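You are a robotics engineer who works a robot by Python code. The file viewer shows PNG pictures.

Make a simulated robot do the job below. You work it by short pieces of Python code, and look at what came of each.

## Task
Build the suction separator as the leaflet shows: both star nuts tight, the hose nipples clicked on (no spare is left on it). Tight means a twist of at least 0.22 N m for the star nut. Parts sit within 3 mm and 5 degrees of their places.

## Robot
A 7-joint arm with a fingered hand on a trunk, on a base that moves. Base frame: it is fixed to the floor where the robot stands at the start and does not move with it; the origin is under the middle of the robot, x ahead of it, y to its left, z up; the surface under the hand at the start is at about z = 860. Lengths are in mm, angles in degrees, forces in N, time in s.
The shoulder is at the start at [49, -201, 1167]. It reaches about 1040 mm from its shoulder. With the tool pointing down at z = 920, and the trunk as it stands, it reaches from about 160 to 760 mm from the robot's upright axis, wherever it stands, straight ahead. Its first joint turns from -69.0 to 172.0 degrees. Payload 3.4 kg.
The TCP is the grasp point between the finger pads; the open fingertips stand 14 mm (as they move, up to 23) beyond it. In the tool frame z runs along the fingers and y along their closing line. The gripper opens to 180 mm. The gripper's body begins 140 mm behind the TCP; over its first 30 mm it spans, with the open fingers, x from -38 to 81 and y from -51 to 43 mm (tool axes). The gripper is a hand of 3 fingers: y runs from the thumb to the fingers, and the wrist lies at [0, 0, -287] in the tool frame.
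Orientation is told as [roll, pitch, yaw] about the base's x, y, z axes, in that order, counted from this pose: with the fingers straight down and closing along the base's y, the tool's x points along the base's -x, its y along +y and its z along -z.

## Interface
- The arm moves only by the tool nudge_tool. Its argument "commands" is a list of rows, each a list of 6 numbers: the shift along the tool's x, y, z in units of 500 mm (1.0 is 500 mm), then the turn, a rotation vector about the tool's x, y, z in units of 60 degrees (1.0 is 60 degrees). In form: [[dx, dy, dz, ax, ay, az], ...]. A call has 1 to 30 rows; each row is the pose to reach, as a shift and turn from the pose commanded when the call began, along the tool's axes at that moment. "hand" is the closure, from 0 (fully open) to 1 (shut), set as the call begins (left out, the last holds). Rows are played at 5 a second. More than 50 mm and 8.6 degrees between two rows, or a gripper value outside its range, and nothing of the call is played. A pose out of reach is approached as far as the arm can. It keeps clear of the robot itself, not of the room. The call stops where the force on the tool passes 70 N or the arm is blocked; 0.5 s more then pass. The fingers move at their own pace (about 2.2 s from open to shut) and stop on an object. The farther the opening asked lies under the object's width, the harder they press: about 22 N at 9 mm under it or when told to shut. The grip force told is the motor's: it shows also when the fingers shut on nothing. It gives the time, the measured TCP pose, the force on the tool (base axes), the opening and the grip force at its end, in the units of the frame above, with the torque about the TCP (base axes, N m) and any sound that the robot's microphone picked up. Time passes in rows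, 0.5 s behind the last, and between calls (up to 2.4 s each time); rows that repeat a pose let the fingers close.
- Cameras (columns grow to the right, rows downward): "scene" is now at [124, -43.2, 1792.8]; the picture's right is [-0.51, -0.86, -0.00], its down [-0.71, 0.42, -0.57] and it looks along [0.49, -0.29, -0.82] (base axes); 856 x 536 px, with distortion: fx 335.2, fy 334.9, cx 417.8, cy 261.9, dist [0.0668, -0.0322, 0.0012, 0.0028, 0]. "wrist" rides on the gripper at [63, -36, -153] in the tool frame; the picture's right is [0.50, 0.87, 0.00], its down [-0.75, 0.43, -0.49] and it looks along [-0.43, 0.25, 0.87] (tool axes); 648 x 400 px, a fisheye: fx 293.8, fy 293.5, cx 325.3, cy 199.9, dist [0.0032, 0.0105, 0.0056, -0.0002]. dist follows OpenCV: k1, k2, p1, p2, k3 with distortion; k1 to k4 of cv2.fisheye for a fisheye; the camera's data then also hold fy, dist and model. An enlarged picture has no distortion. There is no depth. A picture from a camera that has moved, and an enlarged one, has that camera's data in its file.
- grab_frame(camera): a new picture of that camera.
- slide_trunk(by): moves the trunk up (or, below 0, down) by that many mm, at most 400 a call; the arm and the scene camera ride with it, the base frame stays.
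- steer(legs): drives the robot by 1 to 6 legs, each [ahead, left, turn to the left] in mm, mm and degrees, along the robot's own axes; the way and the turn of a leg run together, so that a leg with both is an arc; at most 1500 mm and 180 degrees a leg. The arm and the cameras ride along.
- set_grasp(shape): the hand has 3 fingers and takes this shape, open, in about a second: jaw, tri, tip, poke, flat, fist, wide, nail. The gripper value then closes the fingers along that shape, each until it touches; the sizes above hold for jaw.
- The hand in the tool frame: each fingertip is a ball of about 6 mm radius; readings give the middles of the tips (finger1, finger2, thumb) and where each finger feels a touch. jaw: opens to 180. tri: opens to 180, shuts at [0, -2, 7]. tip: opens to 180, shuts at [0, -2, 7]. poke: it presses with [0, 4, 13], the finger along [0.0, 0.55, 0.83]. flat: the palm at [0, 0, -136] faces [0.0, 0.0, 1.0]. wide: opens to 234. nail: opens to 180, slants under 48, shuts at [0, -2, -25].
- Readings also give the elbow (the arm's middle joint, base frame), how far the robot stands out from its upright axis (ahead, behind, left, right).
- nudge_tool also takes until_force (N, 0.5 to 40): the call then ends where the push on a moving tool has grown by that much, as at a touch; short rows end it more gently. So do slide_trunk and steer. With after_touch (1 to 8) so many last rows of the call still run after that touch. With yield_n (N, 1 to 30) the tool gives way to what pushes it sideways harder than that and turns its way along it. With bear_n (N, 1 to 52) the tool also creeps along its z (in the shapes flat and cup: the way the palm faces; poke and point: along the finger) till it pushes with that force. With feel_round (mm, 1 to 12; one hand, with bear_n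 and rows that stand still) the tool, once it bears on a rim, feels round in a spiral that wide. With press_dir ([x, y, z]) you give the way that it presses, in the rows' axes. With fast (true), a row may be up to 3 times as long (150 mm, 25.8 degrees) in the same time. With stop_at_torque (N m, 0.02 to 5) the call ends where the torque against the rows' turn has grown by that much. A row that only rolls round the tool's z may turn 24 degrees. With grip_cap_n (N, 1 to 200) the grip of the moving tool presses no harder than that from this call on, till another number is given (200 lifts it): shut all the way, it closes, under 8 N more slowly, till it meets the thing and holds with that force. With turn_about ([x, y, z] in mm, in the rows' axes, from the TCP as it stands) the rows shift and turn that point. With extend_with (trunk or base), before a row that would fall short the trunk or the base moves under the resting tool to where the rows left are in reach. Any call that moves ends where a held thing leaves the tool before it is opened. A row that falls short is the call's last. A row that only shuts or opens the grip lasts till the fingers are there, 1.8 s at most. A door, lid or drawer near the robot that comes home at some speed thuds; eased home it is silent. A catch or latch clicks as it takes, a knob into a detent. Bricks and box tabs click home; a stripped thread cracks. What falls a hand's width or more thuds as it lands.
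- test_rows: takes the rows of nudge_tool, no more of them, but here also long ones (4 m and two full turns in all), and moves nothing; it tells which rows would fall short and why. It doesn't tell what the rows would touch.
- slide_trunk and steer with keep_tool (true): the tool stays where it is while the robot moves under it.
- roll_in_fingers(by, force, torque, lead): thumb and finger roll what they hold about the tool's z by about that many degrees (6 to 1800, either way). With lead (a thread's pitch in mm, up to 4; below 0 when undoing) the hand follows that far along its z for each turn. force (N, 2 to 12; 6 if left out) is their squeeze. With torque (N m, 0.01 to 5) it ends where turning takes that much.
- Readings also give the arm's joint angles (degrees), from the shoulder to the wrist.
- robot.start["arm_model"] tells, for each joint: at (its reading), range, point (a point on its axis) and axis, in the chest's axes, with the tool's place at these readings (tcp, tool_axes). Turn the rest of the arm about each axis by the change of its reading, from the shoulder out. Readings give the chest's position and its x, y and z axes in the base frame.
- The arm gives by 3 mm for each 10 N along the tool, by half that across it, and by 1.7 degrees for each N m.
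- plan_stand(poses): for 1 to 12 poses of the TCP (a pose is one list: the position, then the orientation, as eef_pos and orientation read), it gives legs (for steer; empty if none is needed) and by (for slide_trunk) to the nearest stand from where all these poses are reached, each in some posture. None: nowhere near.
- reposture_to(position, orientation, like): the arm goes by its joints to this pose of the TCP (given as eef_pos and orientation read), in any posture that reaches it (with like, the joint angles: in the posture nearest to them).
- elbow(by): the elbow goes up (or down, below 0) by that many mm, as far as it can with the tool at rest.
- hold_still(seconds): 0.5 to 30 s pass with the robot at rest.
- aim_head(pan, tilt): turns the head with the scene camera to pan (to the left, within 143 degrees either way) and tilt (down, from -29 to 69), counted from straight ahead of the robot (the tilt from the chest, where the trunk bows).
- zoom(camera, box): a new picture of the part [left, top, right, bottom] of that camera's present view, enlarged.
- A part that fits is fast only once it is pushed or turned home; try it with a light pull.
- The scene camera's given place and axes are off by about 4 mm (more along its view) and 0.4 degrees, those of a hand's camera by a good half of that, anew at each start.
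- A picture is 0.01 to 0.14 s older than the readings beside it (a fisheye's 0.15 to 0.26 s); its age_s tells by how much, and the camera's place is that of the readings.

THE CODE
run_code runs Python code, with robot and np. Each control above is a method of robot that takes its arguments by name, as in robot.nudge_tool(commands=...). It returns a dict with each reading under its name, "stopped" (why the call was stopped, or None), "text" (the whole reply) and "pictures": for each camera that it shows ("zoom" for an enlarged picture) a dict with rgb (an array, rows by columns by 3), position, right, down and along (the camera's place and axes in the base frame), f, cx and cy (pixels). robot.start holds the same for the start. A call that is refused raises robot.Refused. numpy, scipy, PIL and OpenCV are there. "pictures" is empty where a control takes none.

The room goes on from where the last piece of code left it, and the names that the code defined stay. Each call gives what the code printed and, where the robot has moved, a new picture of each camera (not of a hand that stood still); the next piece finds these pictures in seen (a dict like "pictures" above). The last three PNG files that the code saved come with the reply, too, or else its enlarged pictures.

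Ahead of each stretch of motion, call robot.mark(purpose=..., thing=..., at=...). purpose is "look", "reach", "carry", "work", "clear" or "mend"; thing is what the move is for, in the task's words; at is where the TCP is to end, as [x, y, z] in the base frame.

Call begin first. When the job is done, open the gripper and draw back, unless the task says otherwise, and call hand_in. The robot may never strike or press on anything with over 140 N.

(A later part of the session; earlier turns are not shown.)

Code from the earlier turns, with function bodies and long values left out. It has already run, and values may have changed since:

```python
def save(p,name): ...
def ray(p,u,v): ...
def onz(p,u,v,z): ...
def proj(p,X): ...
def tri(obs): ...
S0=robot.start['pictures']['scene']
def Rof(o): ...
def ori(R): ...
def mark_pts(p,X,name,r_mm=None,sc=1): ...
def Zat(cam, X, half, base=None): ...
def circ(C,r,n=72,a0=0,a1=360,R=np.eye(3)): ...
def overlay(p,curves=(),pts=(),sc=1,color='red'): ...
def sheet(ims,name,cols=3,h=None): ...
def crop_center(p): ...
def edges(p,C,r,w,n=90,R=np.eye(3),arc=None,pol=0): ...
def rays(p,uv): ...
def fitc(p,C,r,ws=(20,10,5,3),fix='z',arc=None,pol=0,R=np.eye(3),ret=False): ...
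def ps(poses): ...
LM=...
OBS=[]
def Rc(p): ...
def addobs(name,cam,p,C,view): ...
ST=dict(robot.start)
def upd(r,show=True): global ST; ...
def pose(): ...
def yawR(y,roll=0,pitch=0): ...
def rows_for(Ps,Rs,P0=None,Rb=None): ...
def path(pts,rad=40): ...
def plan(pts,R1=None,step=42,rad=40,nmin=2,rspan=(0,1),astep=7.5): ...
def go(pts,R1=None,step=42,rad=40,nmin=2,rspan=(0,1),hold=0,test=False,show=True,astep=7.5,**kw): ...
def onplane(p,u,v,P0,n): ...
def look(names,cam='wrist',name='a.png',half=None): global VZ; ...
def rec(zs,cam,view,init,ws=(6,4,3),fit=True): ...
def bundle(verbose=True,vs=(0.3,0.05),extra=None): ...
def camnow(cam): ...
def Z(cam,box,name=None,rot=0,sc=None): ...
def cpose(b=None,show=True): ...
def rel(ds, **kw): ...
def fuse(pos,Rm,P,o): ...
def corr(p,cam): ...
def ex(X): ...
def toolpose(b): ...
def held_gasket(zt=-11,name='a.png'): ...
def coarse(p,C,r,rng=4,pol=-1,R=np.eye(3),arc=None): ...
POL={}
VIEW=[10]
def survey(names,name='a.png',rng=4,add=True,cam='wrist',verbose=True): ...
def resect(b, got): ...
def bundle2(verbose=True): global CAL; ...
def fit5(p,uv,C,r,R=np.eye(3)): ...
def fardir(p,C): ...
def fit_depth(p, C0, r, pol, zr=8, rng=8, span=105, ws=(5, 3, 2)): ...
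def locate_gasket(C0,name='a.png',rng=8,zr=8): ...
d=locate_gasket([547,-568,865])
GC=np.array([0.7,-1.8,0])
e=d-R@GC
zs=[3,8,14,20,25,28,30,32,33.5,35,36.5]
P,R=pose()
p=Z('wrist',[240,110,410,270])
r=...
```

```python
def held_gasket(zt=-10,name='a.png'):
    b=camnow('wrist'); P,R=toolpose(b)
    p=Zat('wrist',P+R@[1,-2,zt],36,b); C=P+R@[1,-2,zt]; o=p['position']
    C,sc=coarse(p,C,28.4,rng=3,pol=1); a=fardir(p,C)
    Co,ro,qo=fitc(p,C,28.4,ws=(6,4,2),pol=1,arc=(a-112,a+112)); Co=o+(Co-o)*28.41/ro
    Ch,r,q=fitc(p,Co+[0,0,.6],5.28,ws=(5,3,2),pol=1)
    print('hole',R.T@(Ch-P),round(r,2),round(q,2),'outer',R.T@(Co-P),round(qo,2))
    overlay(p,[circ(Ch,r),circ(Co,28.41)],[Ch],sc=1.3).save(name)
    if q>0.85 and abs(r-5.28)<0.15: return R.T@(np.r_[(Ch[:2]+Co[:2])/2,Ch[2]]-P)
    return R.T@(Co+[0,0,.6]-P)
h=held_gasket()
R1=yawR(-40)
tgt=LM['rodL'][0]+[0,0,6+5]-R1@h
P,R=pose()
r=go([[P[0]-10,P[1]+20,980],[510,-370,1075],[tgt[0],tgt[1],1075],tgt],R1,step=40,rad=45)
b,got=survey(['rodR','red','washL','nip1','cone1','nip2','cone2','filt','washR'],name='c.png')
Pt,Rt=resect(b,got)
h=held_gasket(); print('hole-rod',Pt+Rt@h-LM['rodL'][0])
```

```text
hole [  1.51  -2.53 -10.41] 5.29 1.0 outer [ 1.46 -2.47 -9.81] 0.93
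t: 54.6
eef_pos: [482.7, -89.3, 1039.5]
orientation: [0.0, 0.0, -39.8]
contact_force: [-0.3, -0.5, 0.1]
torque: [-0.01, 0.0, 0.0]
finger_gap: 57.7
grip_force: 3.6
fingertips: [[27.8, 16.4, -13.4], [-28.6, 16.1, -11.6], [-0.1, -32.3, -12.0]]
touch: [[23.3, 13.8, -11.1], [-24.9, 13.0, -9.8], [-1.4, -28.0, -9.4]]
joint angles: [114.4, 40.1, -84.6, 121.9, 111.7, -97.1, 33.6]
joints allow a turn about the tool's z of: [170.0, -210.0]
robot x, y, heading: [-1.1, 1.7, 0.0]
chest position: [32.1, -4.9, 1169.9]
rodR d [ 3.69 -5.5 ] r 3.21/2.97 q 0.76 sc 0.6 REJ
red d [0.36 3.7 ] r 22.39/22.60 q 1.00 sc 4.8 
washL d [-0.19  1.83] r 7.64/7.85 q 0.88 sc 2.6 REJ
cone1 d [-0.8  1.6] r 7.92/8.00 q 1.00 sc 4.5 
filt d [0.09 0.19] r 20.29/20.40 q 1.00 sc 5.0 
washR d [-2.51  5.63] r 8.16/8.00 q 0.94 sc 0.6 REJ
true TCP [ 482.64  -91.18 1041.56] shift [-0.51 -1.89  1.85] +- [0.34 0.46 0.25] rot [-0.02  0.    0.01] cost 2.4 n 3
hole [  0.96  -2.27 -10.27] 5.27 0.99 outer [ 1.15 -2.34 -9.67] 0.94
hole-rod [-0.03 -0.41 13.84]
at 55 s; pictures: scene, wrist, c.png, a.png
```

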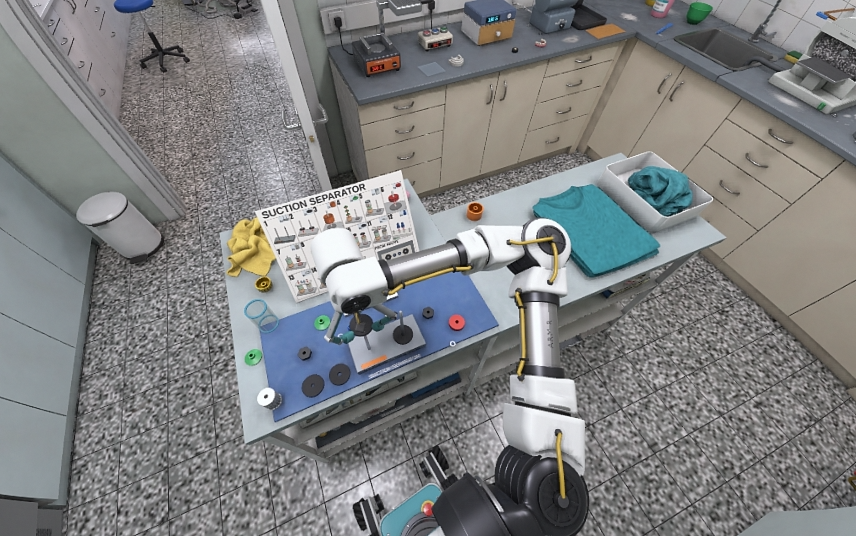

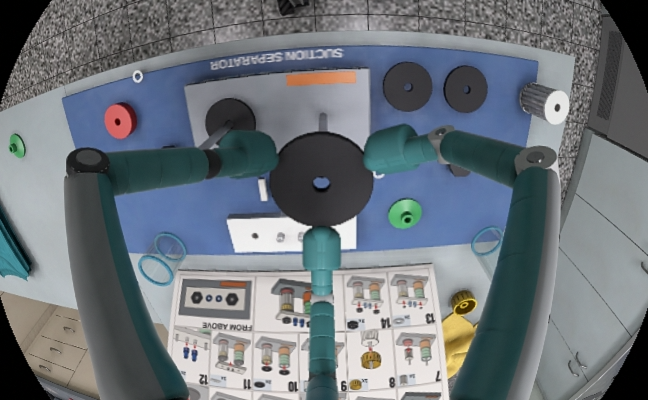

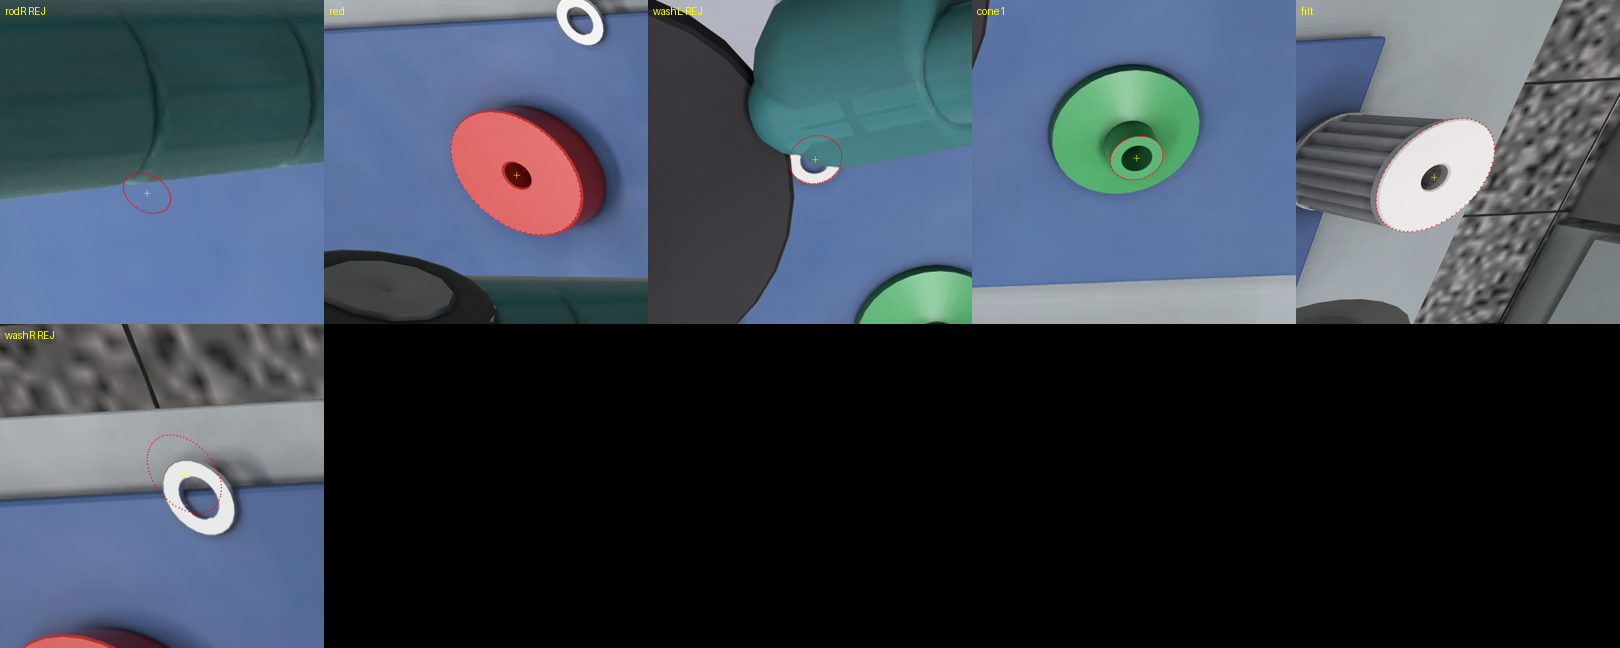

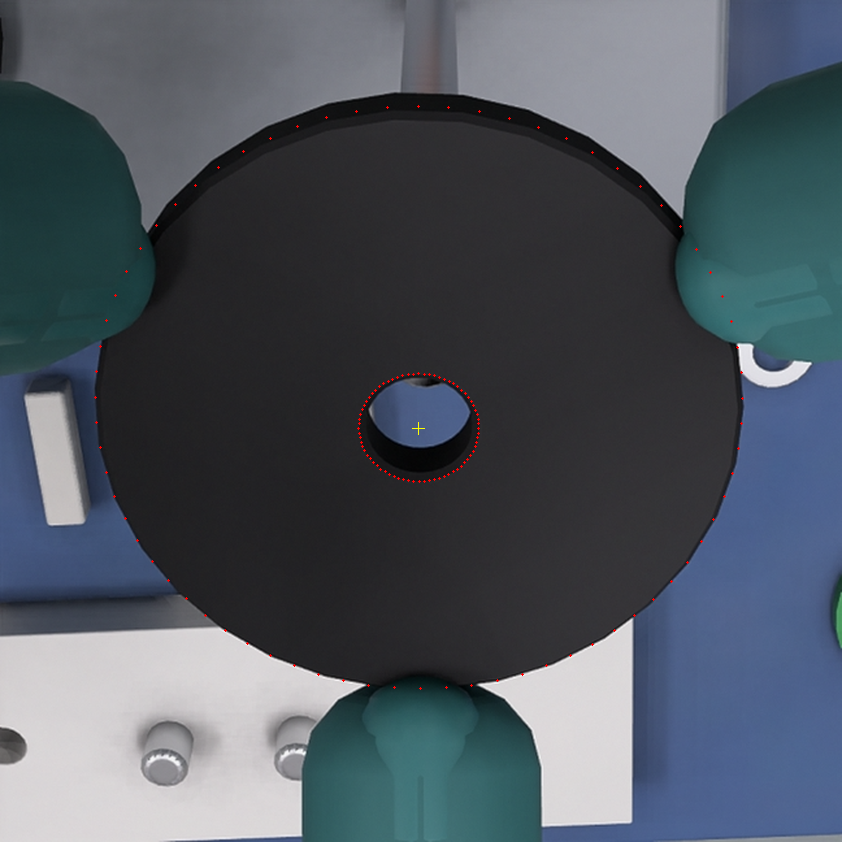

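```python
LM['washR']=(np.array([385,-304,869]),7.85)
b,got=survey(['red','cone1','filt','washR'],name=None,rng=8)
OBS[:]=[o for o in OBS if not (o[1]=='wrist' and o[5]==VIEW[0]-1)]
robot.mark(purpose='carry',thing='gasket',at=[482.5,-90,908])
zs=[2,6,9,12,16,20,24,27,29,31,34,40,55,70,85,100,115,125,133]
r=rel([[0.05,0.55,-z] for z in zs],until_force=3)
```

```text
red d [0.36 3.7 ] r 22.39/22.60 q 1.00 sc 4.8 
cone1 d [-0.8  1.6] r 7.92/8.00 q 1.00 sc 4.6 
filt d [0.09 0.19] r 20.29/20.40 q 1.00 sc 5.0 
washR d [-1.44  3.1 ] r 7.75/7.85 q 1.00 sc 5.0 
t: 61.1
eef_pos: [484.3, -90.4, 917.3]
orientation: [0.0, 0.0, -39.8]
contact_force: [-0.1, -0.3, -0.5]
torque: [-0.02, -0.04, 0.01]
finger_gap: 54.8
grip_force: 0.0
fingertips: [[29.2, 15.8, -16.6], [-29.2, 15.7, -15.5], [-0.3, -33.3, -16.2]]
joint angles: [104.0, 41.7, -92.5, 127.4, 96.8, -88.7, 35.3]
joints allow a turn about the tool's z of: [140.0, -200.0]
robot x, y, heading: [-1.1, 1.8, 0.0]
chest position: [32.6, -3.5, 1168.2]
stopped in row 19: the held thing left the tool; the commanded pose is now the measured one
at 61 s; pictures: scene, wrist, 298_zoom.png, 299_zoom.png, 300_zoom.png
```

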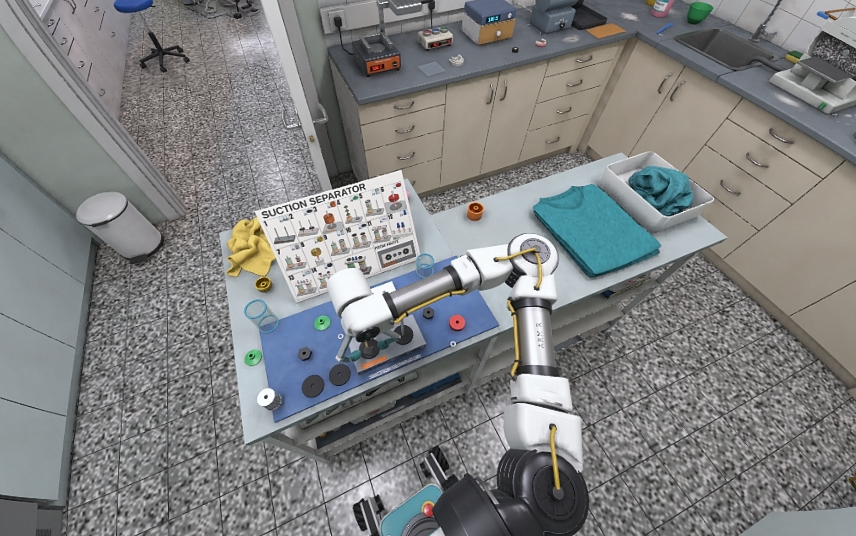

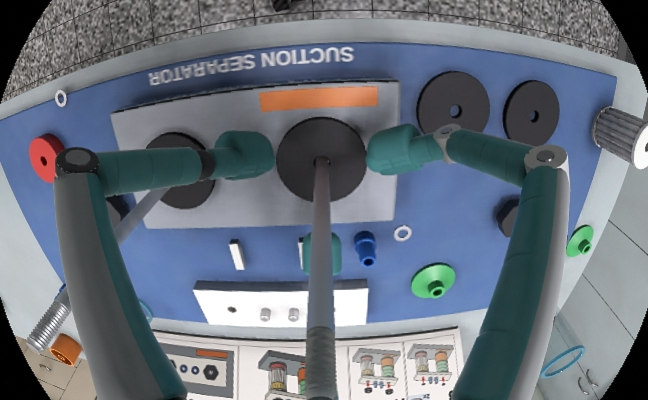

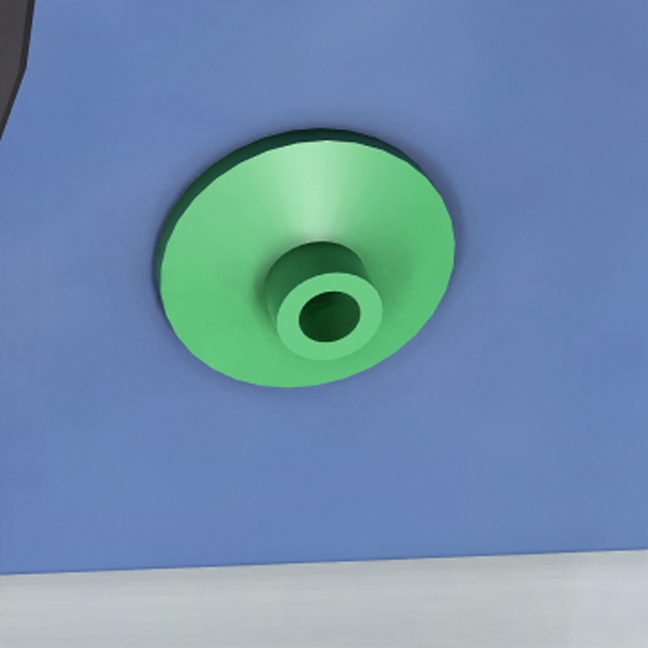

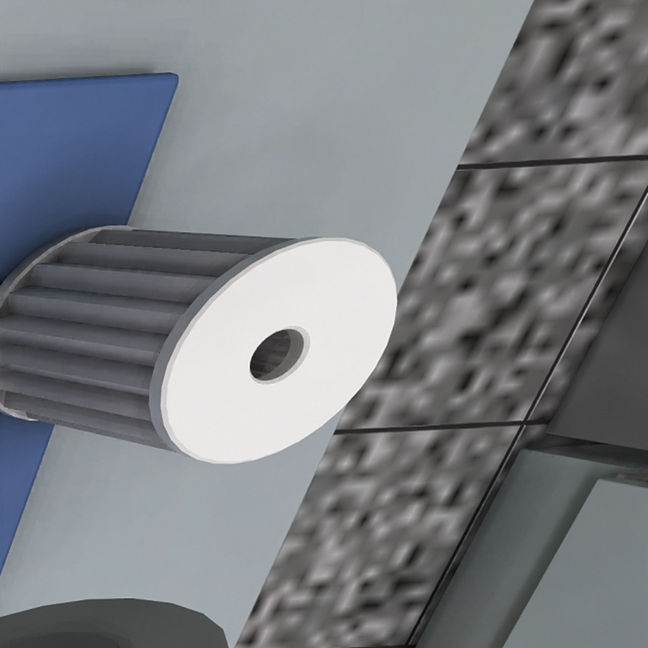

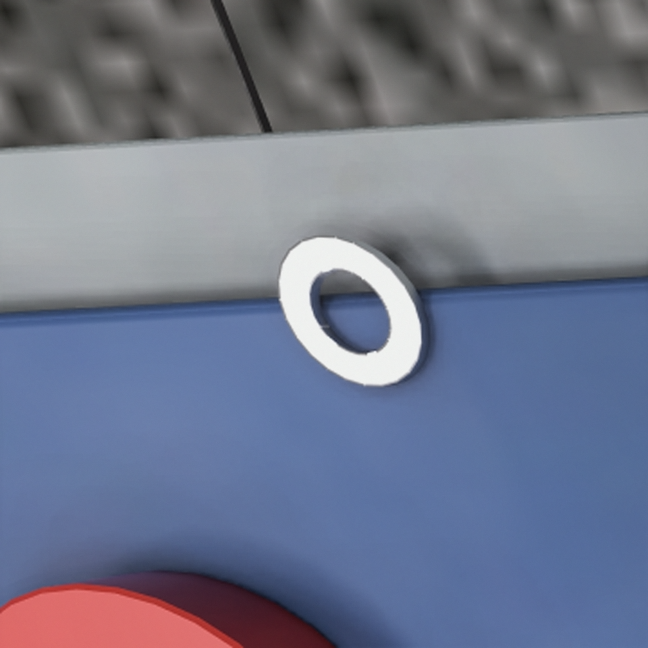

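```python
b=camnow('scene')
p1=Z('scene',[270,380,420,480],'a.png',0,1.4)
p2=Z('scene',[400,320,560,430],'b.png',0,1.4)
p3=Zat('scene',LM['org'][0],50,b); save(p3,'c.png')
```

```text
at 61 s; pictures: a.png, b.png, c.png
```

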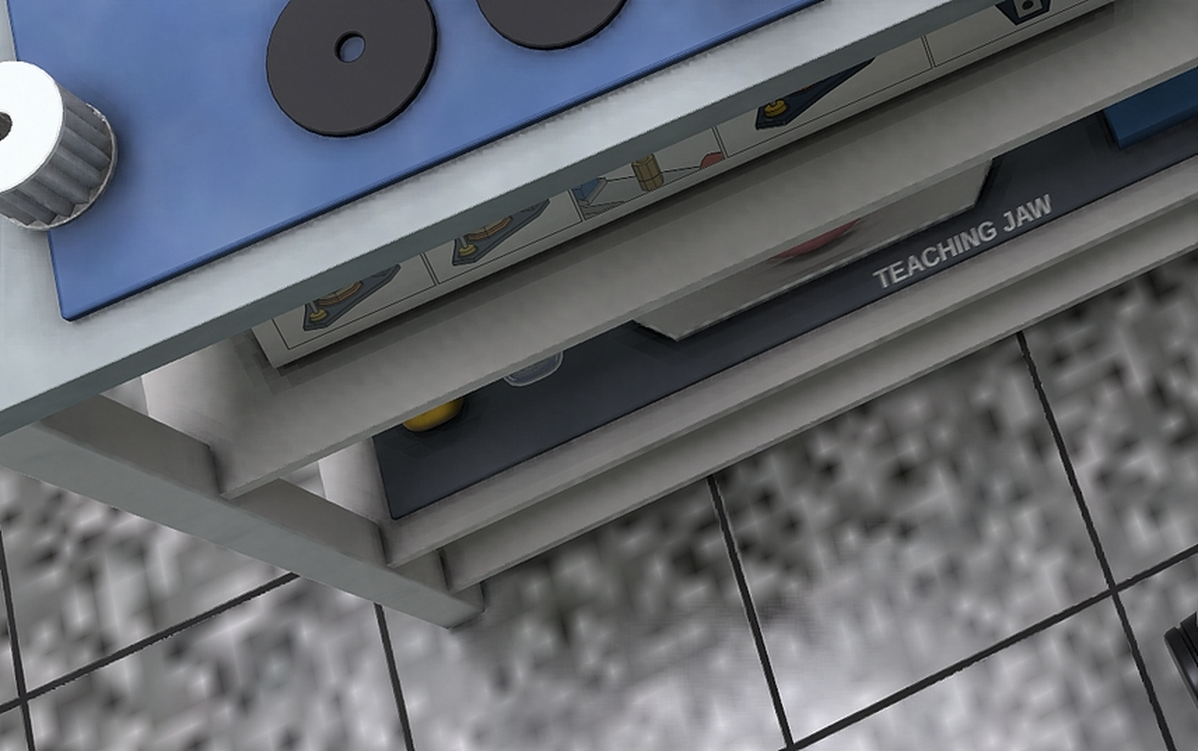

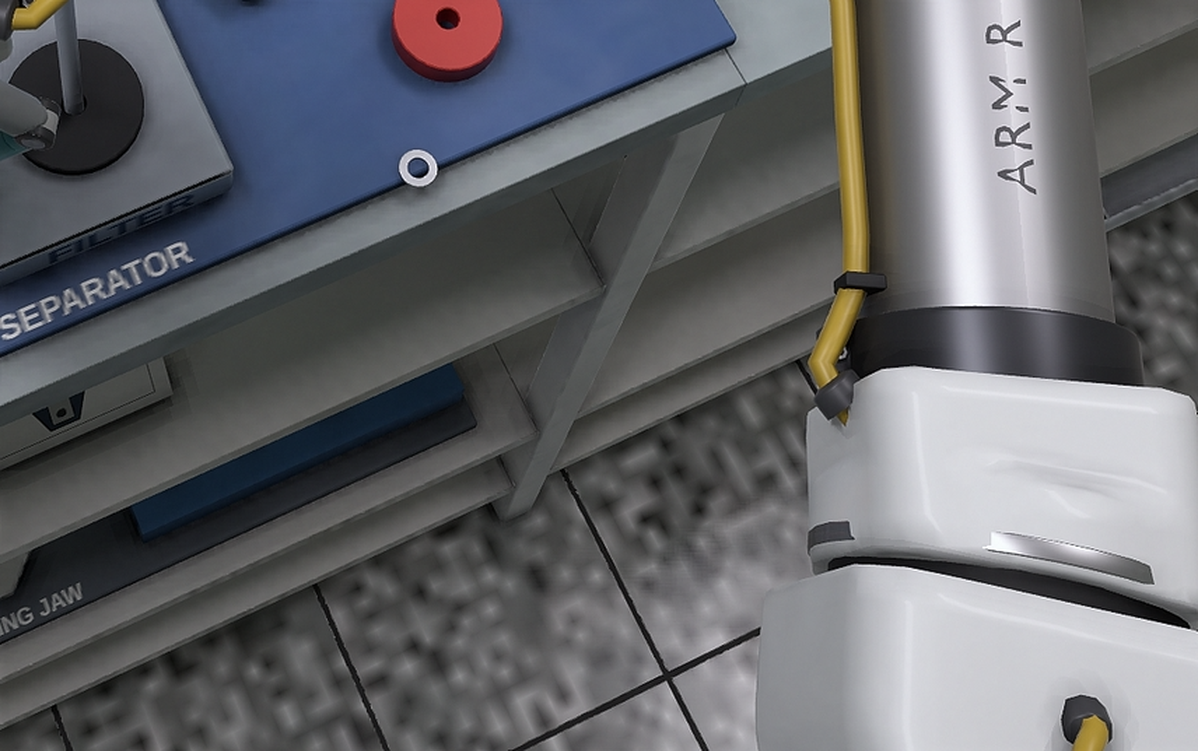

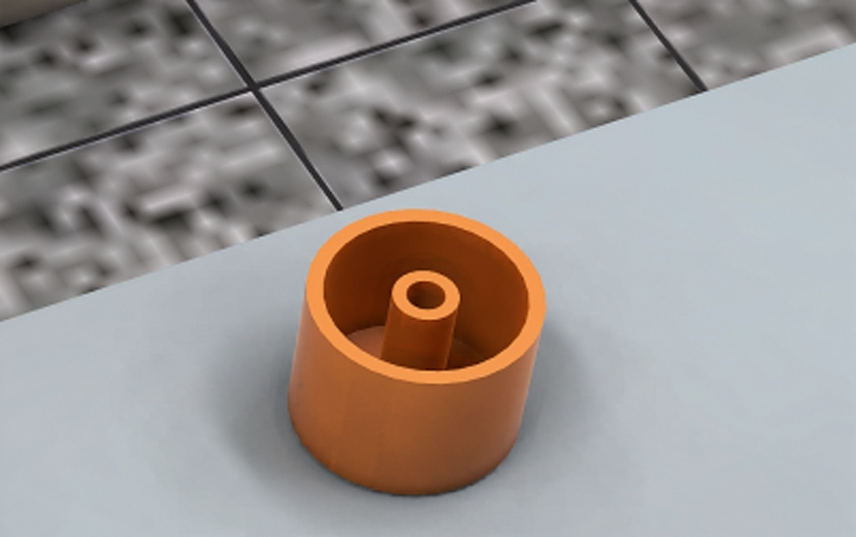

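```python
print('feet',onz(p1,450/1.4,629/1.4,0),onz(p1,482/1.4,612/1.4,0),onz(p2,503/1.4,520/1.4,0),onz(p2,528/1.4,512/1.4,0))
print('edge',onz(p2,744/1.4,84/1.4,860),onz(p1,0,412/1.4,860))
pw_=Z('scene',[330,430,480,536]); 
Cb,rb,q=fitc(p3,onz(p3,407,410,860),28,ws=(14,8,4),pol=1,arc=(60,200)); print('bottom',Cb,rb,q)
for z in (900,904,908):
    Ct,rt,q=fitc(p3,onz(p3,426,295,z),28,ws=(8,4,3),pol=0); print(z,Ct,rt,q)
overlay(p3,[circ(Cb,rb),circ(Ct,rt)]).save('a.png')
save(pw_,'b.png')
bundle2(verbose=True)
```

```text
feet [455.31 259.22   0.  ] [453.9  239.46   0.  ] [ 369.18 -455.45    0.  ] [ 364.51 -474.54    0.  ]
edge [ 346.11 -447.    860.  ] [427.35 216.27 860.  ]
bottom [ 757.43 -650.49  860.  ] 28.13361720436148 0.9166666666666666
900 [ 757.74 -650.79  900.  ] 28.423030835725523 1.0
904 [ 754.9  -648.05  904.  ] 28.294986738883445 1.0
908 [ 752.06 -645.32  908.  ] 28.16693795710842 1.0
cost 18.2 wrist [-0.33  0.09  1.99 -0.09  0.07  0.18] +- [1.27 1.2  1.2  0.1  0.1  0.09] 
scene [-2.75  0.57  5.89  0.07 -0.23 -0.  ]
cone1 [633.39  -7.56 885.88] [1.43 1.33 0.98] [0.3, 0.2, 0.5, 0.2, 0.1, 0.1, 0.4, 0.3, 0.2]
cone2 [638.19 193.79 877.61] [1.72 1.78 1.56] [0.0, 0.1]
cone3 [ 394.68 -629.4   878.17] [12.17 26.22 40.86] [0.0]
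filt [492.16 177.35 920.69] [1.52 1.56 1.07] [0.3, 0.2, 0.1, 0.1, 0.3]
g3 [ 428.73 -444.86  873.46] [1.37 1.32 1.37] [0.2, 0.3, 0.4, 0.3]
nip1 [568.03 -70.97 897.75] [1.35 1.29 0.95] [0.1, 0.2, 0.1, 0.0, 0.0, 0.1, 0.1, 0.0]
nip2 [ 601.27 -476.45  897.69] [1.37 1.3  1.21] [0.0, 0.9, 0.3, 0.6, 0.3, 0.2]
red [ 429.78 -347.99  881.16] [1.31 1.28 1.09] [0.1, 0.1, 0.8, 0.2, 0.1, 0.6, 0.3, 0.6, 0.1, 0.3, 0.4, 0.4]
rodL [ 482.59  -91.4  1037.88] [1.28 1.26 0.98] [0.2, 0.2, 0.2, 0.2, 0.4, 0.3, 0.2, 0.1, 0.1]
rodR [ 470.21 -190.69 1037.91] [1.26 1.23 0.99] [0.3, 0.2, 0.2, 0.1, 0.2, 0.0, 0.2]
washL [568.21 -37.77 869.18] [1.39 1.32 0.91] [0.2, 0.1, 0.2, 0.0, 0.1, 0.1, 0.2, 0.1]
washR [ 384.95 -304.3   868.04] [1.34 1.37 1.33] [0.1, 0.1, 0.1]
('scene', 0) [-0.01  0.13  0.11  0.   -0.   -0.  ]
('scene', 1) [-0.16 -0.09  0.06 -0.   -0.    0.  ]
('wrist', 0) [ 0.83 -0.21  0.76 -0.03 -0.01  0.01]
('wrist', 1) [-0.29 -0.83 -0.01  0.   -0.   -0.06]
('wrist', 2) [-0.24 -0.27  0.79  0.01 -0.02  0.04]
('wrist', 3) [-0.37 -0.51  0.21 -0.   -0.   -0.05]
('wrist', 11) [-1.06  1.35 -0.55  0.02 -0.05 -0.08]
('wrist', 13) [0.2  0.27 0.32 0.02 0.01 0.05]
('wrist', 14) [ 0.78 -1.08  1.16  0.05  0.03  0.06]
('wrist', 15) [ 0.77 -0.25  0.27 -0.03  0.01  0.01]
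('wrist', 16) [-0.5   0.07 -0.19 -0.01 -0.01  0.01]
('wrist', 17) [ 0.43 -0.36  0.24 -0.03  0.03  0.03]
('wrist', 18) [ 0.03  0.76 -0.93  0.    0.02  0.04]
('wrist', 20) [-0.67  1.07 -1.58 -0.   -0.   -0.04]
at 61 s; pictures: a.png, b.png
```

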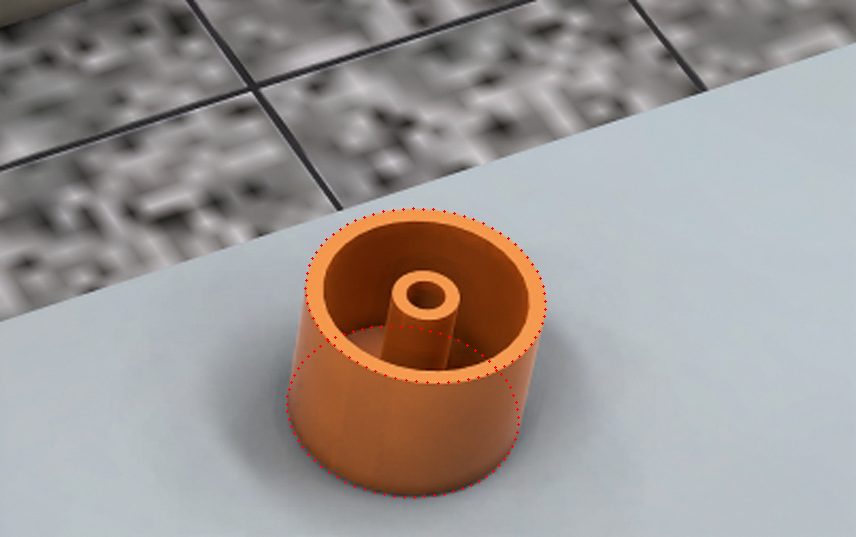

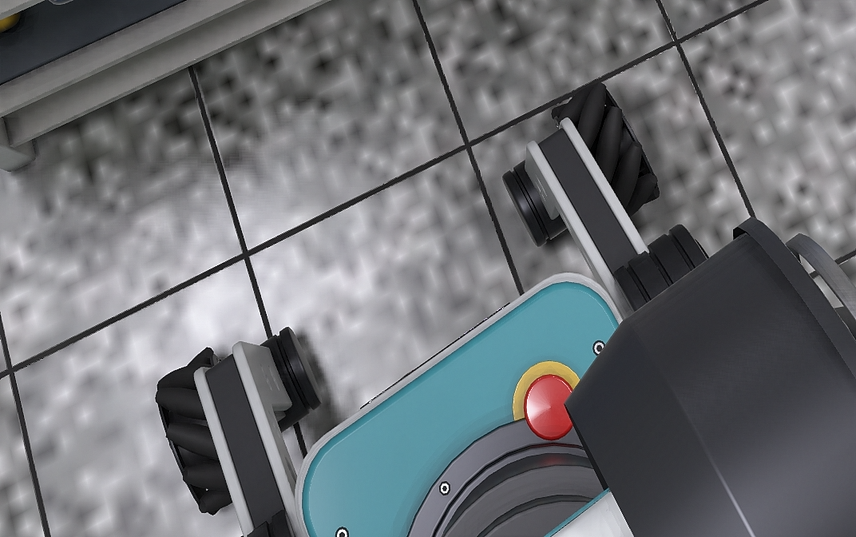

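```python
robot.mark(purpose='clear',thing='gasket',at=[484,-90,1078])
r=go([484,-90.4,1078],yawR(-40),step=45,show=False)
p=Zat('wrist',[482.6,-91.4,900],45); save(p,'a.png')
robot.mark(purpose='reach',thing='orange cup',at=[758.5,-650,950])
r=upd(robot.set_grasp(shape='tri'),False)
r=upd(robot.steer(legs=[[90,-110,0]]))
print(r['stands out'])
```

```text
t: 65.7
eef_pos: [574.1, -201.5, 1079.3]
orientation: [0.0, 0.2, -39.8]
contact_force: [0.3, 0.1, 0.7]
torque: [0.01, 0.0, 0.0]
finger_gap: 180.0
grip_force: 0.1
fingertips: [[83.7, 48.5, 6.6], [-84.2, 47.7, 6.7], [0.0, -96.3, 6.8]]
joint angles: [117.8, 39.2, -82.5, 118.4, 115.7, -100.2, 32.4]
robot x, y, heading: [90.5, -106.7, -0.1]
chest position: [122.5, -112.5, 1168.7]
[588.0, 273.0, 254.0, 496.0]
at 66 s; pictures: scene, wrist, a.png
```

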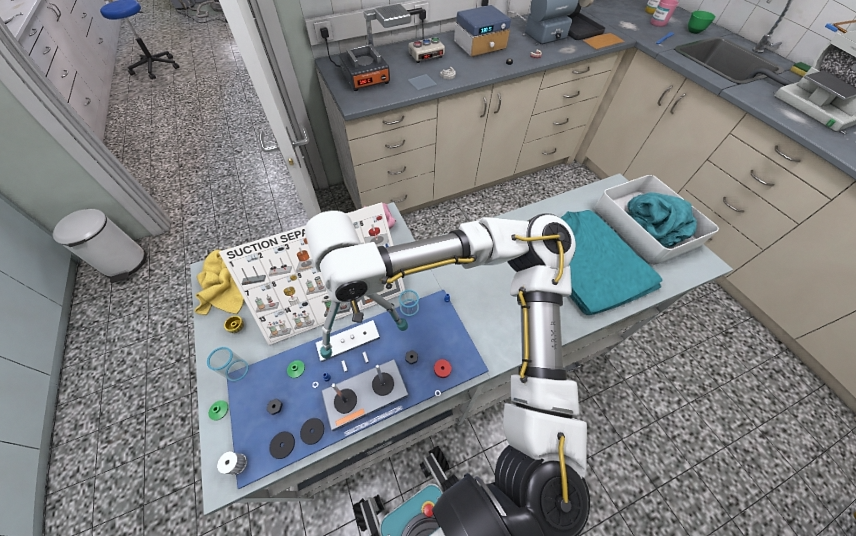

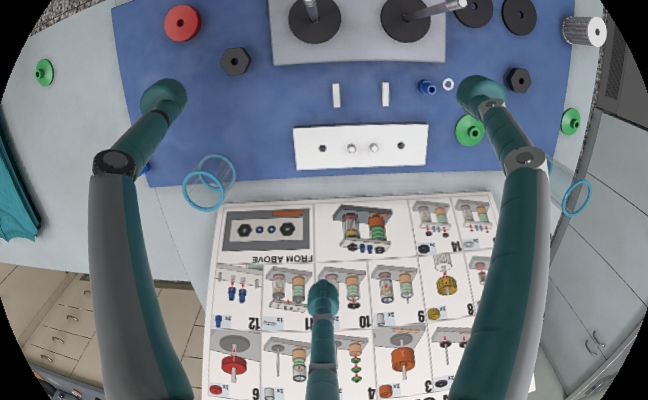

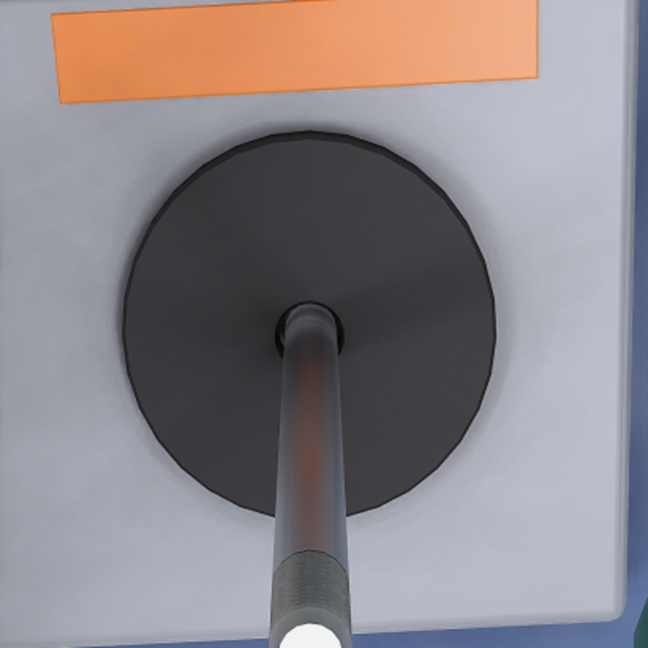

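```python
b,got=survey(['red','cone1','filt','washL','nip1','cone2','rodL','rodR'],name='a.png',rng=6,add=False)
Pt,Rt=resect(b,got)
bs=camnow('scene')
# leaflet corners from the two scene views
S0c=corr(S0,'scene')
print('TL',tri([(S0c,255,212),(bs,220,250)]));print('TR',tri([(S0c,401,170),(bs,382,203)]))
print('BL',onz(S0c,296,302,860),'BR',onz(S0c,416,261,860))
pp=Z('wrist',[285,110,435,185],'b.png',0,1.6)
ps_=Z('scene',[305,305,395,375],'c.png',0,1.5)
```

```text
red d [-1.44 -2.97] r 22.64/22.60 q 1.00 sc 4.6 
cone1 d [-1.29 -1.73] r 7.98/8.00 q 1.00 sc 5.0 
filt d [-1.87 -1.23] r 20.50/20.40 q 1.00 sc 5.0 
washL d [-1.37 -1.81] r 7.84/7.85 q 1.00 sc 5.0 
nip1 d [-1.25 -1.81] r 5.50/5.45 q 1.00 sc 5.0 
cone2 d [-1.55 -1.33] r 7.97/8.00 q 1.00 sc 2.2 
true TCP [ 575.45 -199.12 1078.13] shift [ 1.29  2.08 -1.  ] +- [0.37 0.35 0.27] rot [ 0.03 -0.02 -0.06] cost 3.1 n 6
TL (array([ 922.08,   21.9 , 1094.44]), array([0.96, 0.96]))
TR (array([ 831.65, -395.44, 1128.79]), array([1.05, 1.05]))
BL [746.82  36.9  860.  ] BR [ 691.25 -361.05  860.  ]
at 66 s; pictures: a.png, b.png, c.png
```

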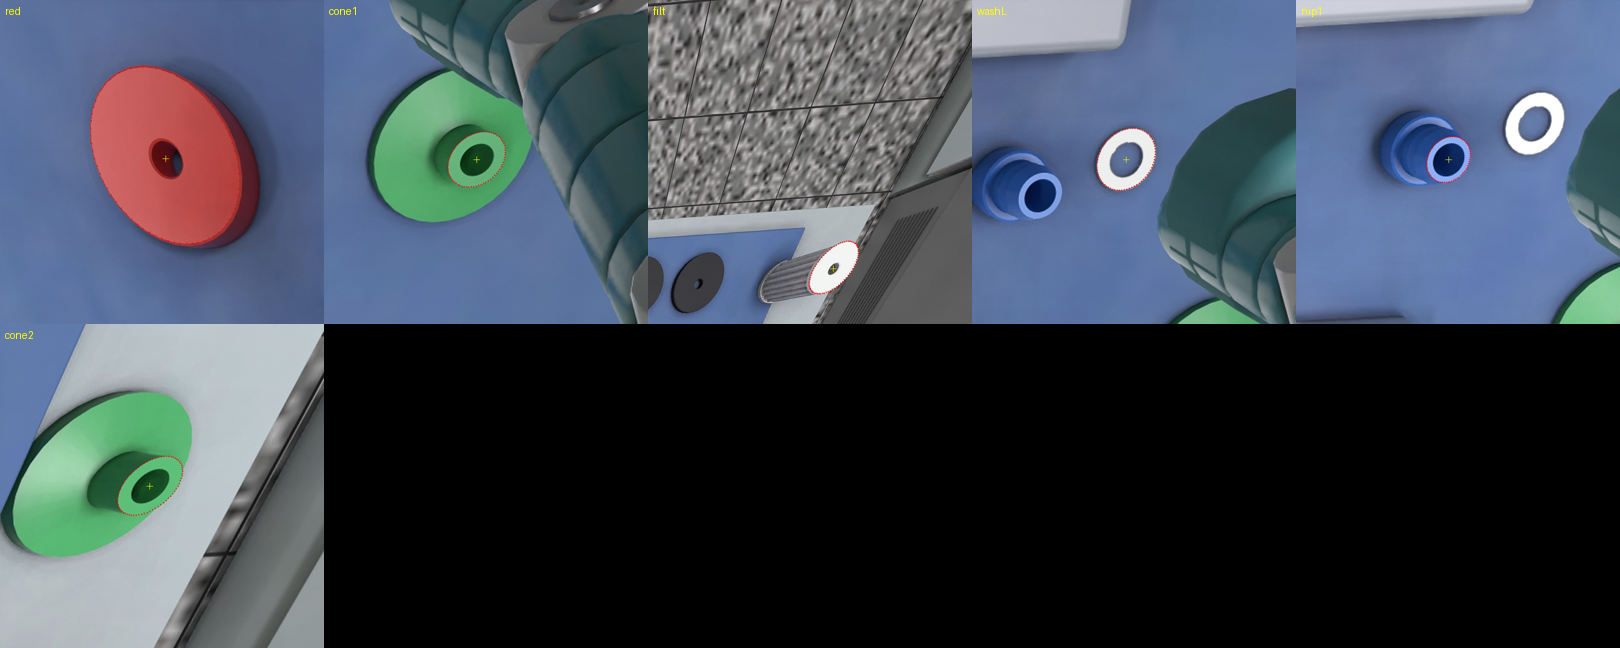

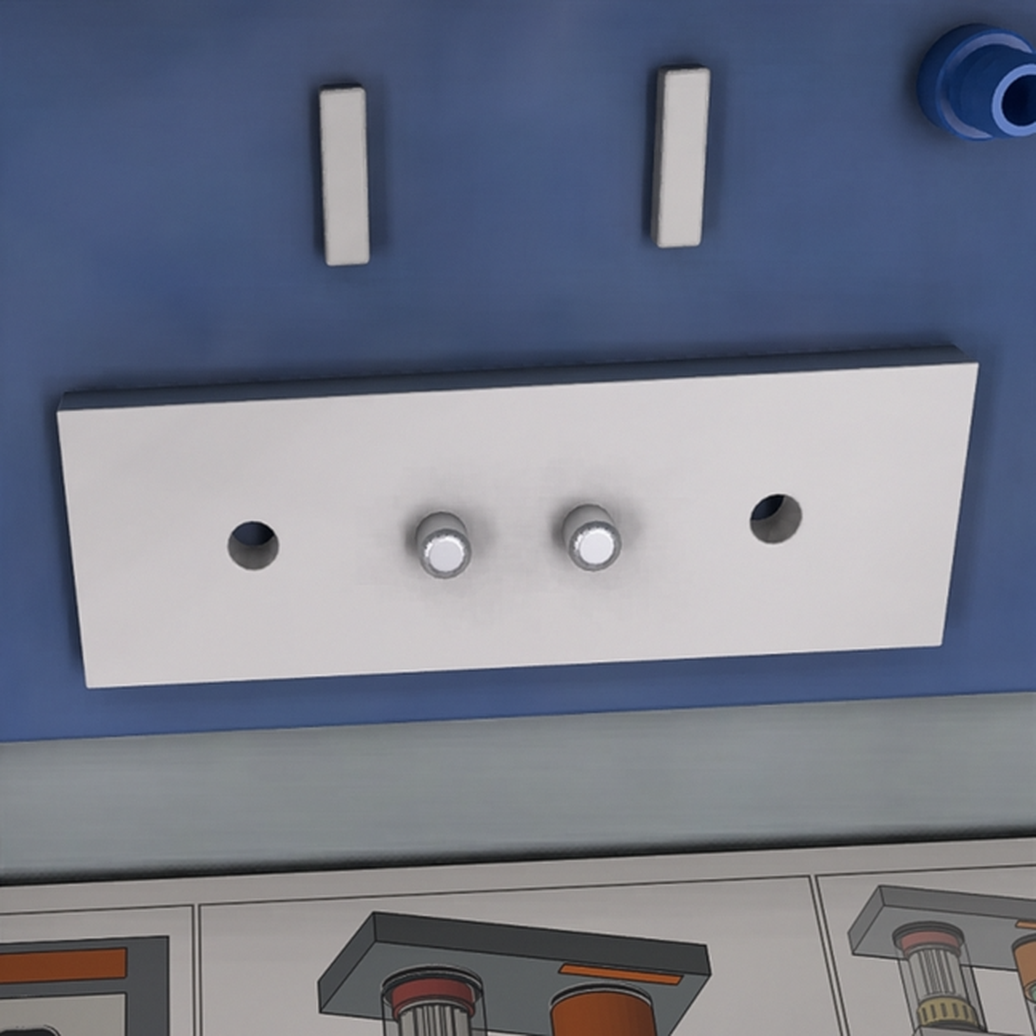

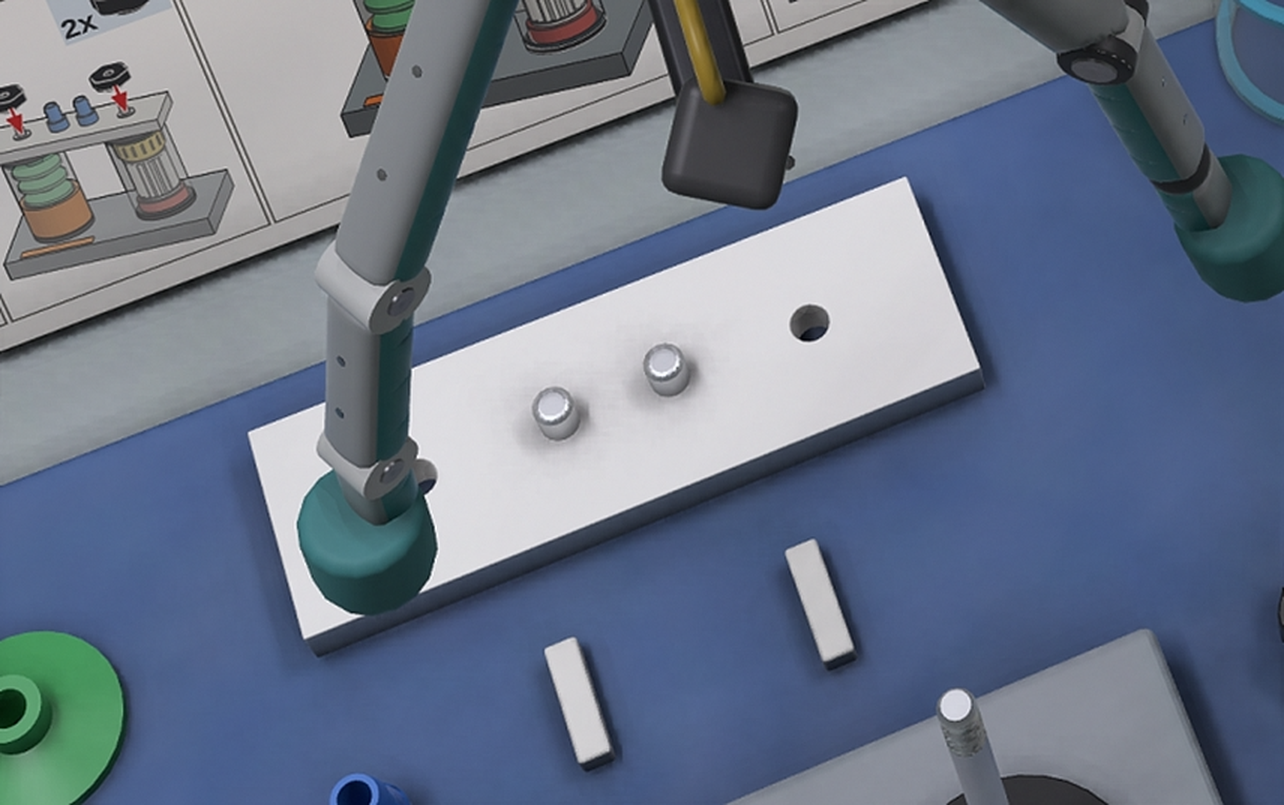

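```python
for k,(uw,us) in dict(holeR=((254,545),(810,323)),pegR=((444,553),(664,362)),pegL=((594,547),(553,405))).items():
    X,rs=tri([(pp,uw[0]/1.6,uw[1]/1.6),(ps_,us[0]/1.5,us[1]/1.5)]); print(k,X,rs)
sh=Pt-toolpose(b)[0]
LM['holeR']=(onz(pp,254/1.6,545/1.6,880.4)+sh,4.75);LM['holeL']=(onz(pp,776/1.6,519/1.6,880.4)+sh,4.75);POL['holeR']=POL['holeL']=1
LM['pegR']=(onz(pp,444/1.6,553/1.6,892)+sh,3.2);LM['pegL']=(onz(pp,594/1.6,547/1.6,892)+sh,3.2)
b,got=survey(['red','cone1','filt','washL','nip1','cone2','holeR','holeL','pegR','pegL'],name='a.png',rng=4)
b,got=survey(['red','cone1','filt','washL','nip1','cone2','holeR','rodL','rodR','washR','nip2'],name='b.png',rng=6,cam='scene')
bundle2(verbose=False); print({k:LM[k][0] for k in ('holeR','holeL','rodL','rodR','washR')})
tgt=np.array([759,-650,940])
go([[640,-440,1075],[759,-650,1010],tgt],yawR(-20),rad=90,test=True)
```

```text
holeR [ 623.19 -210.92  887.42] [0.8 0.8]
pegR [ 632.03 -175.73  886.45] [0.93 0.93]
pegL [ 636.82 -147.53  883.94] [0.7 0.7]
red d [-1.44 -2.97] r 22.64/22.60 q 1.00 sc 4.7 
cone1 d [-1.29 -1.73] r 7.98/8.00 q 1.00 sc 5.0 
filt d [-1.87 -1.23] r 20.50/20.40 q 1.00 sc 5.0 
washL d [-1.37 -1.81] r 7.84/7.85 q 1.00 sc 5.0 
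nip1 d [-1.25 -1.81] r 5.50/5.45 q 1.00 sc 5.0 
cone2 d [-1.55 -1.33] r 7.97/8.00 q 1.00 sc 2.2 
holeR d [-0.82 -2.34] r 4.94/4.75 q 1.00 sc 5.0 
holeL d [-0.9  -1.87] r 4.95/4.75 q 1.00 sc 5.0 
pegR d [-0.79 -1.91] r 3.59/3.20 q 0.83 sc 4.4 REJ
pegL d [-1.03 -1.85] r 3.63/3.20 q 0.79 sc 4.9 REJ
red d [-0.38 -0.25] r 22.56/22.60 q 1.00 sc 5.0 
cone1 d [-0.41 -0.33] r 7.97/8.00 q 1.00 sc 5.0 
filt d [-0.38 -0.35] r 20.44/20.40 q 1.00 sc 5.0 
washL d [-0.38 -0.27] r 7.83/7.85 q 1.00 sc 5.0 
nip1 d [-0.4  -0.24] r 5.48/5.45 q 1.00 sc 5.0 
cone2 d [-0.27 -0.33] r 7.97/8.00 q 1.00 sc 5.0 
holeR d [-0.01 -0.53] r 4.91/4.75 q 1.00 sc 5.0 
rodL d [-0.37 -0.28] r 2.99/2.97 q 1.00 sc 5.0 
rodR d [-0.4 -0.2] r 2.97/2.97 q 1.00 sc 5.0 
washR d [-0.33 -0.09] r 7.83/7.85 q 1.00 sc 5.0 
nip2 d [-0.67  0.3 ] r 5.17/5.40 q 0.81 sc 2.6 
{'holeR': array([ 624.95, -209.88,  882.05]), 'holeL': array([ 638.45, -110.15,  879.14]), 'rodL': array([ 481.42,  -91.12, 1037.98]), 'rodR': array([ 468.99, -190.45, 1038.  ]), 'washR': array([ 383.59, -303.97,  868.14])}
16 every row is in reach
fingertips at the last pose, as now bent (base frame): [[696.0, -576.0, 932.0], [854.0, -634.0, 933.0], [725.0, -740.0, 932.0]]
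at 66 s; pictures: scene, wrist, a.png, b.png
```

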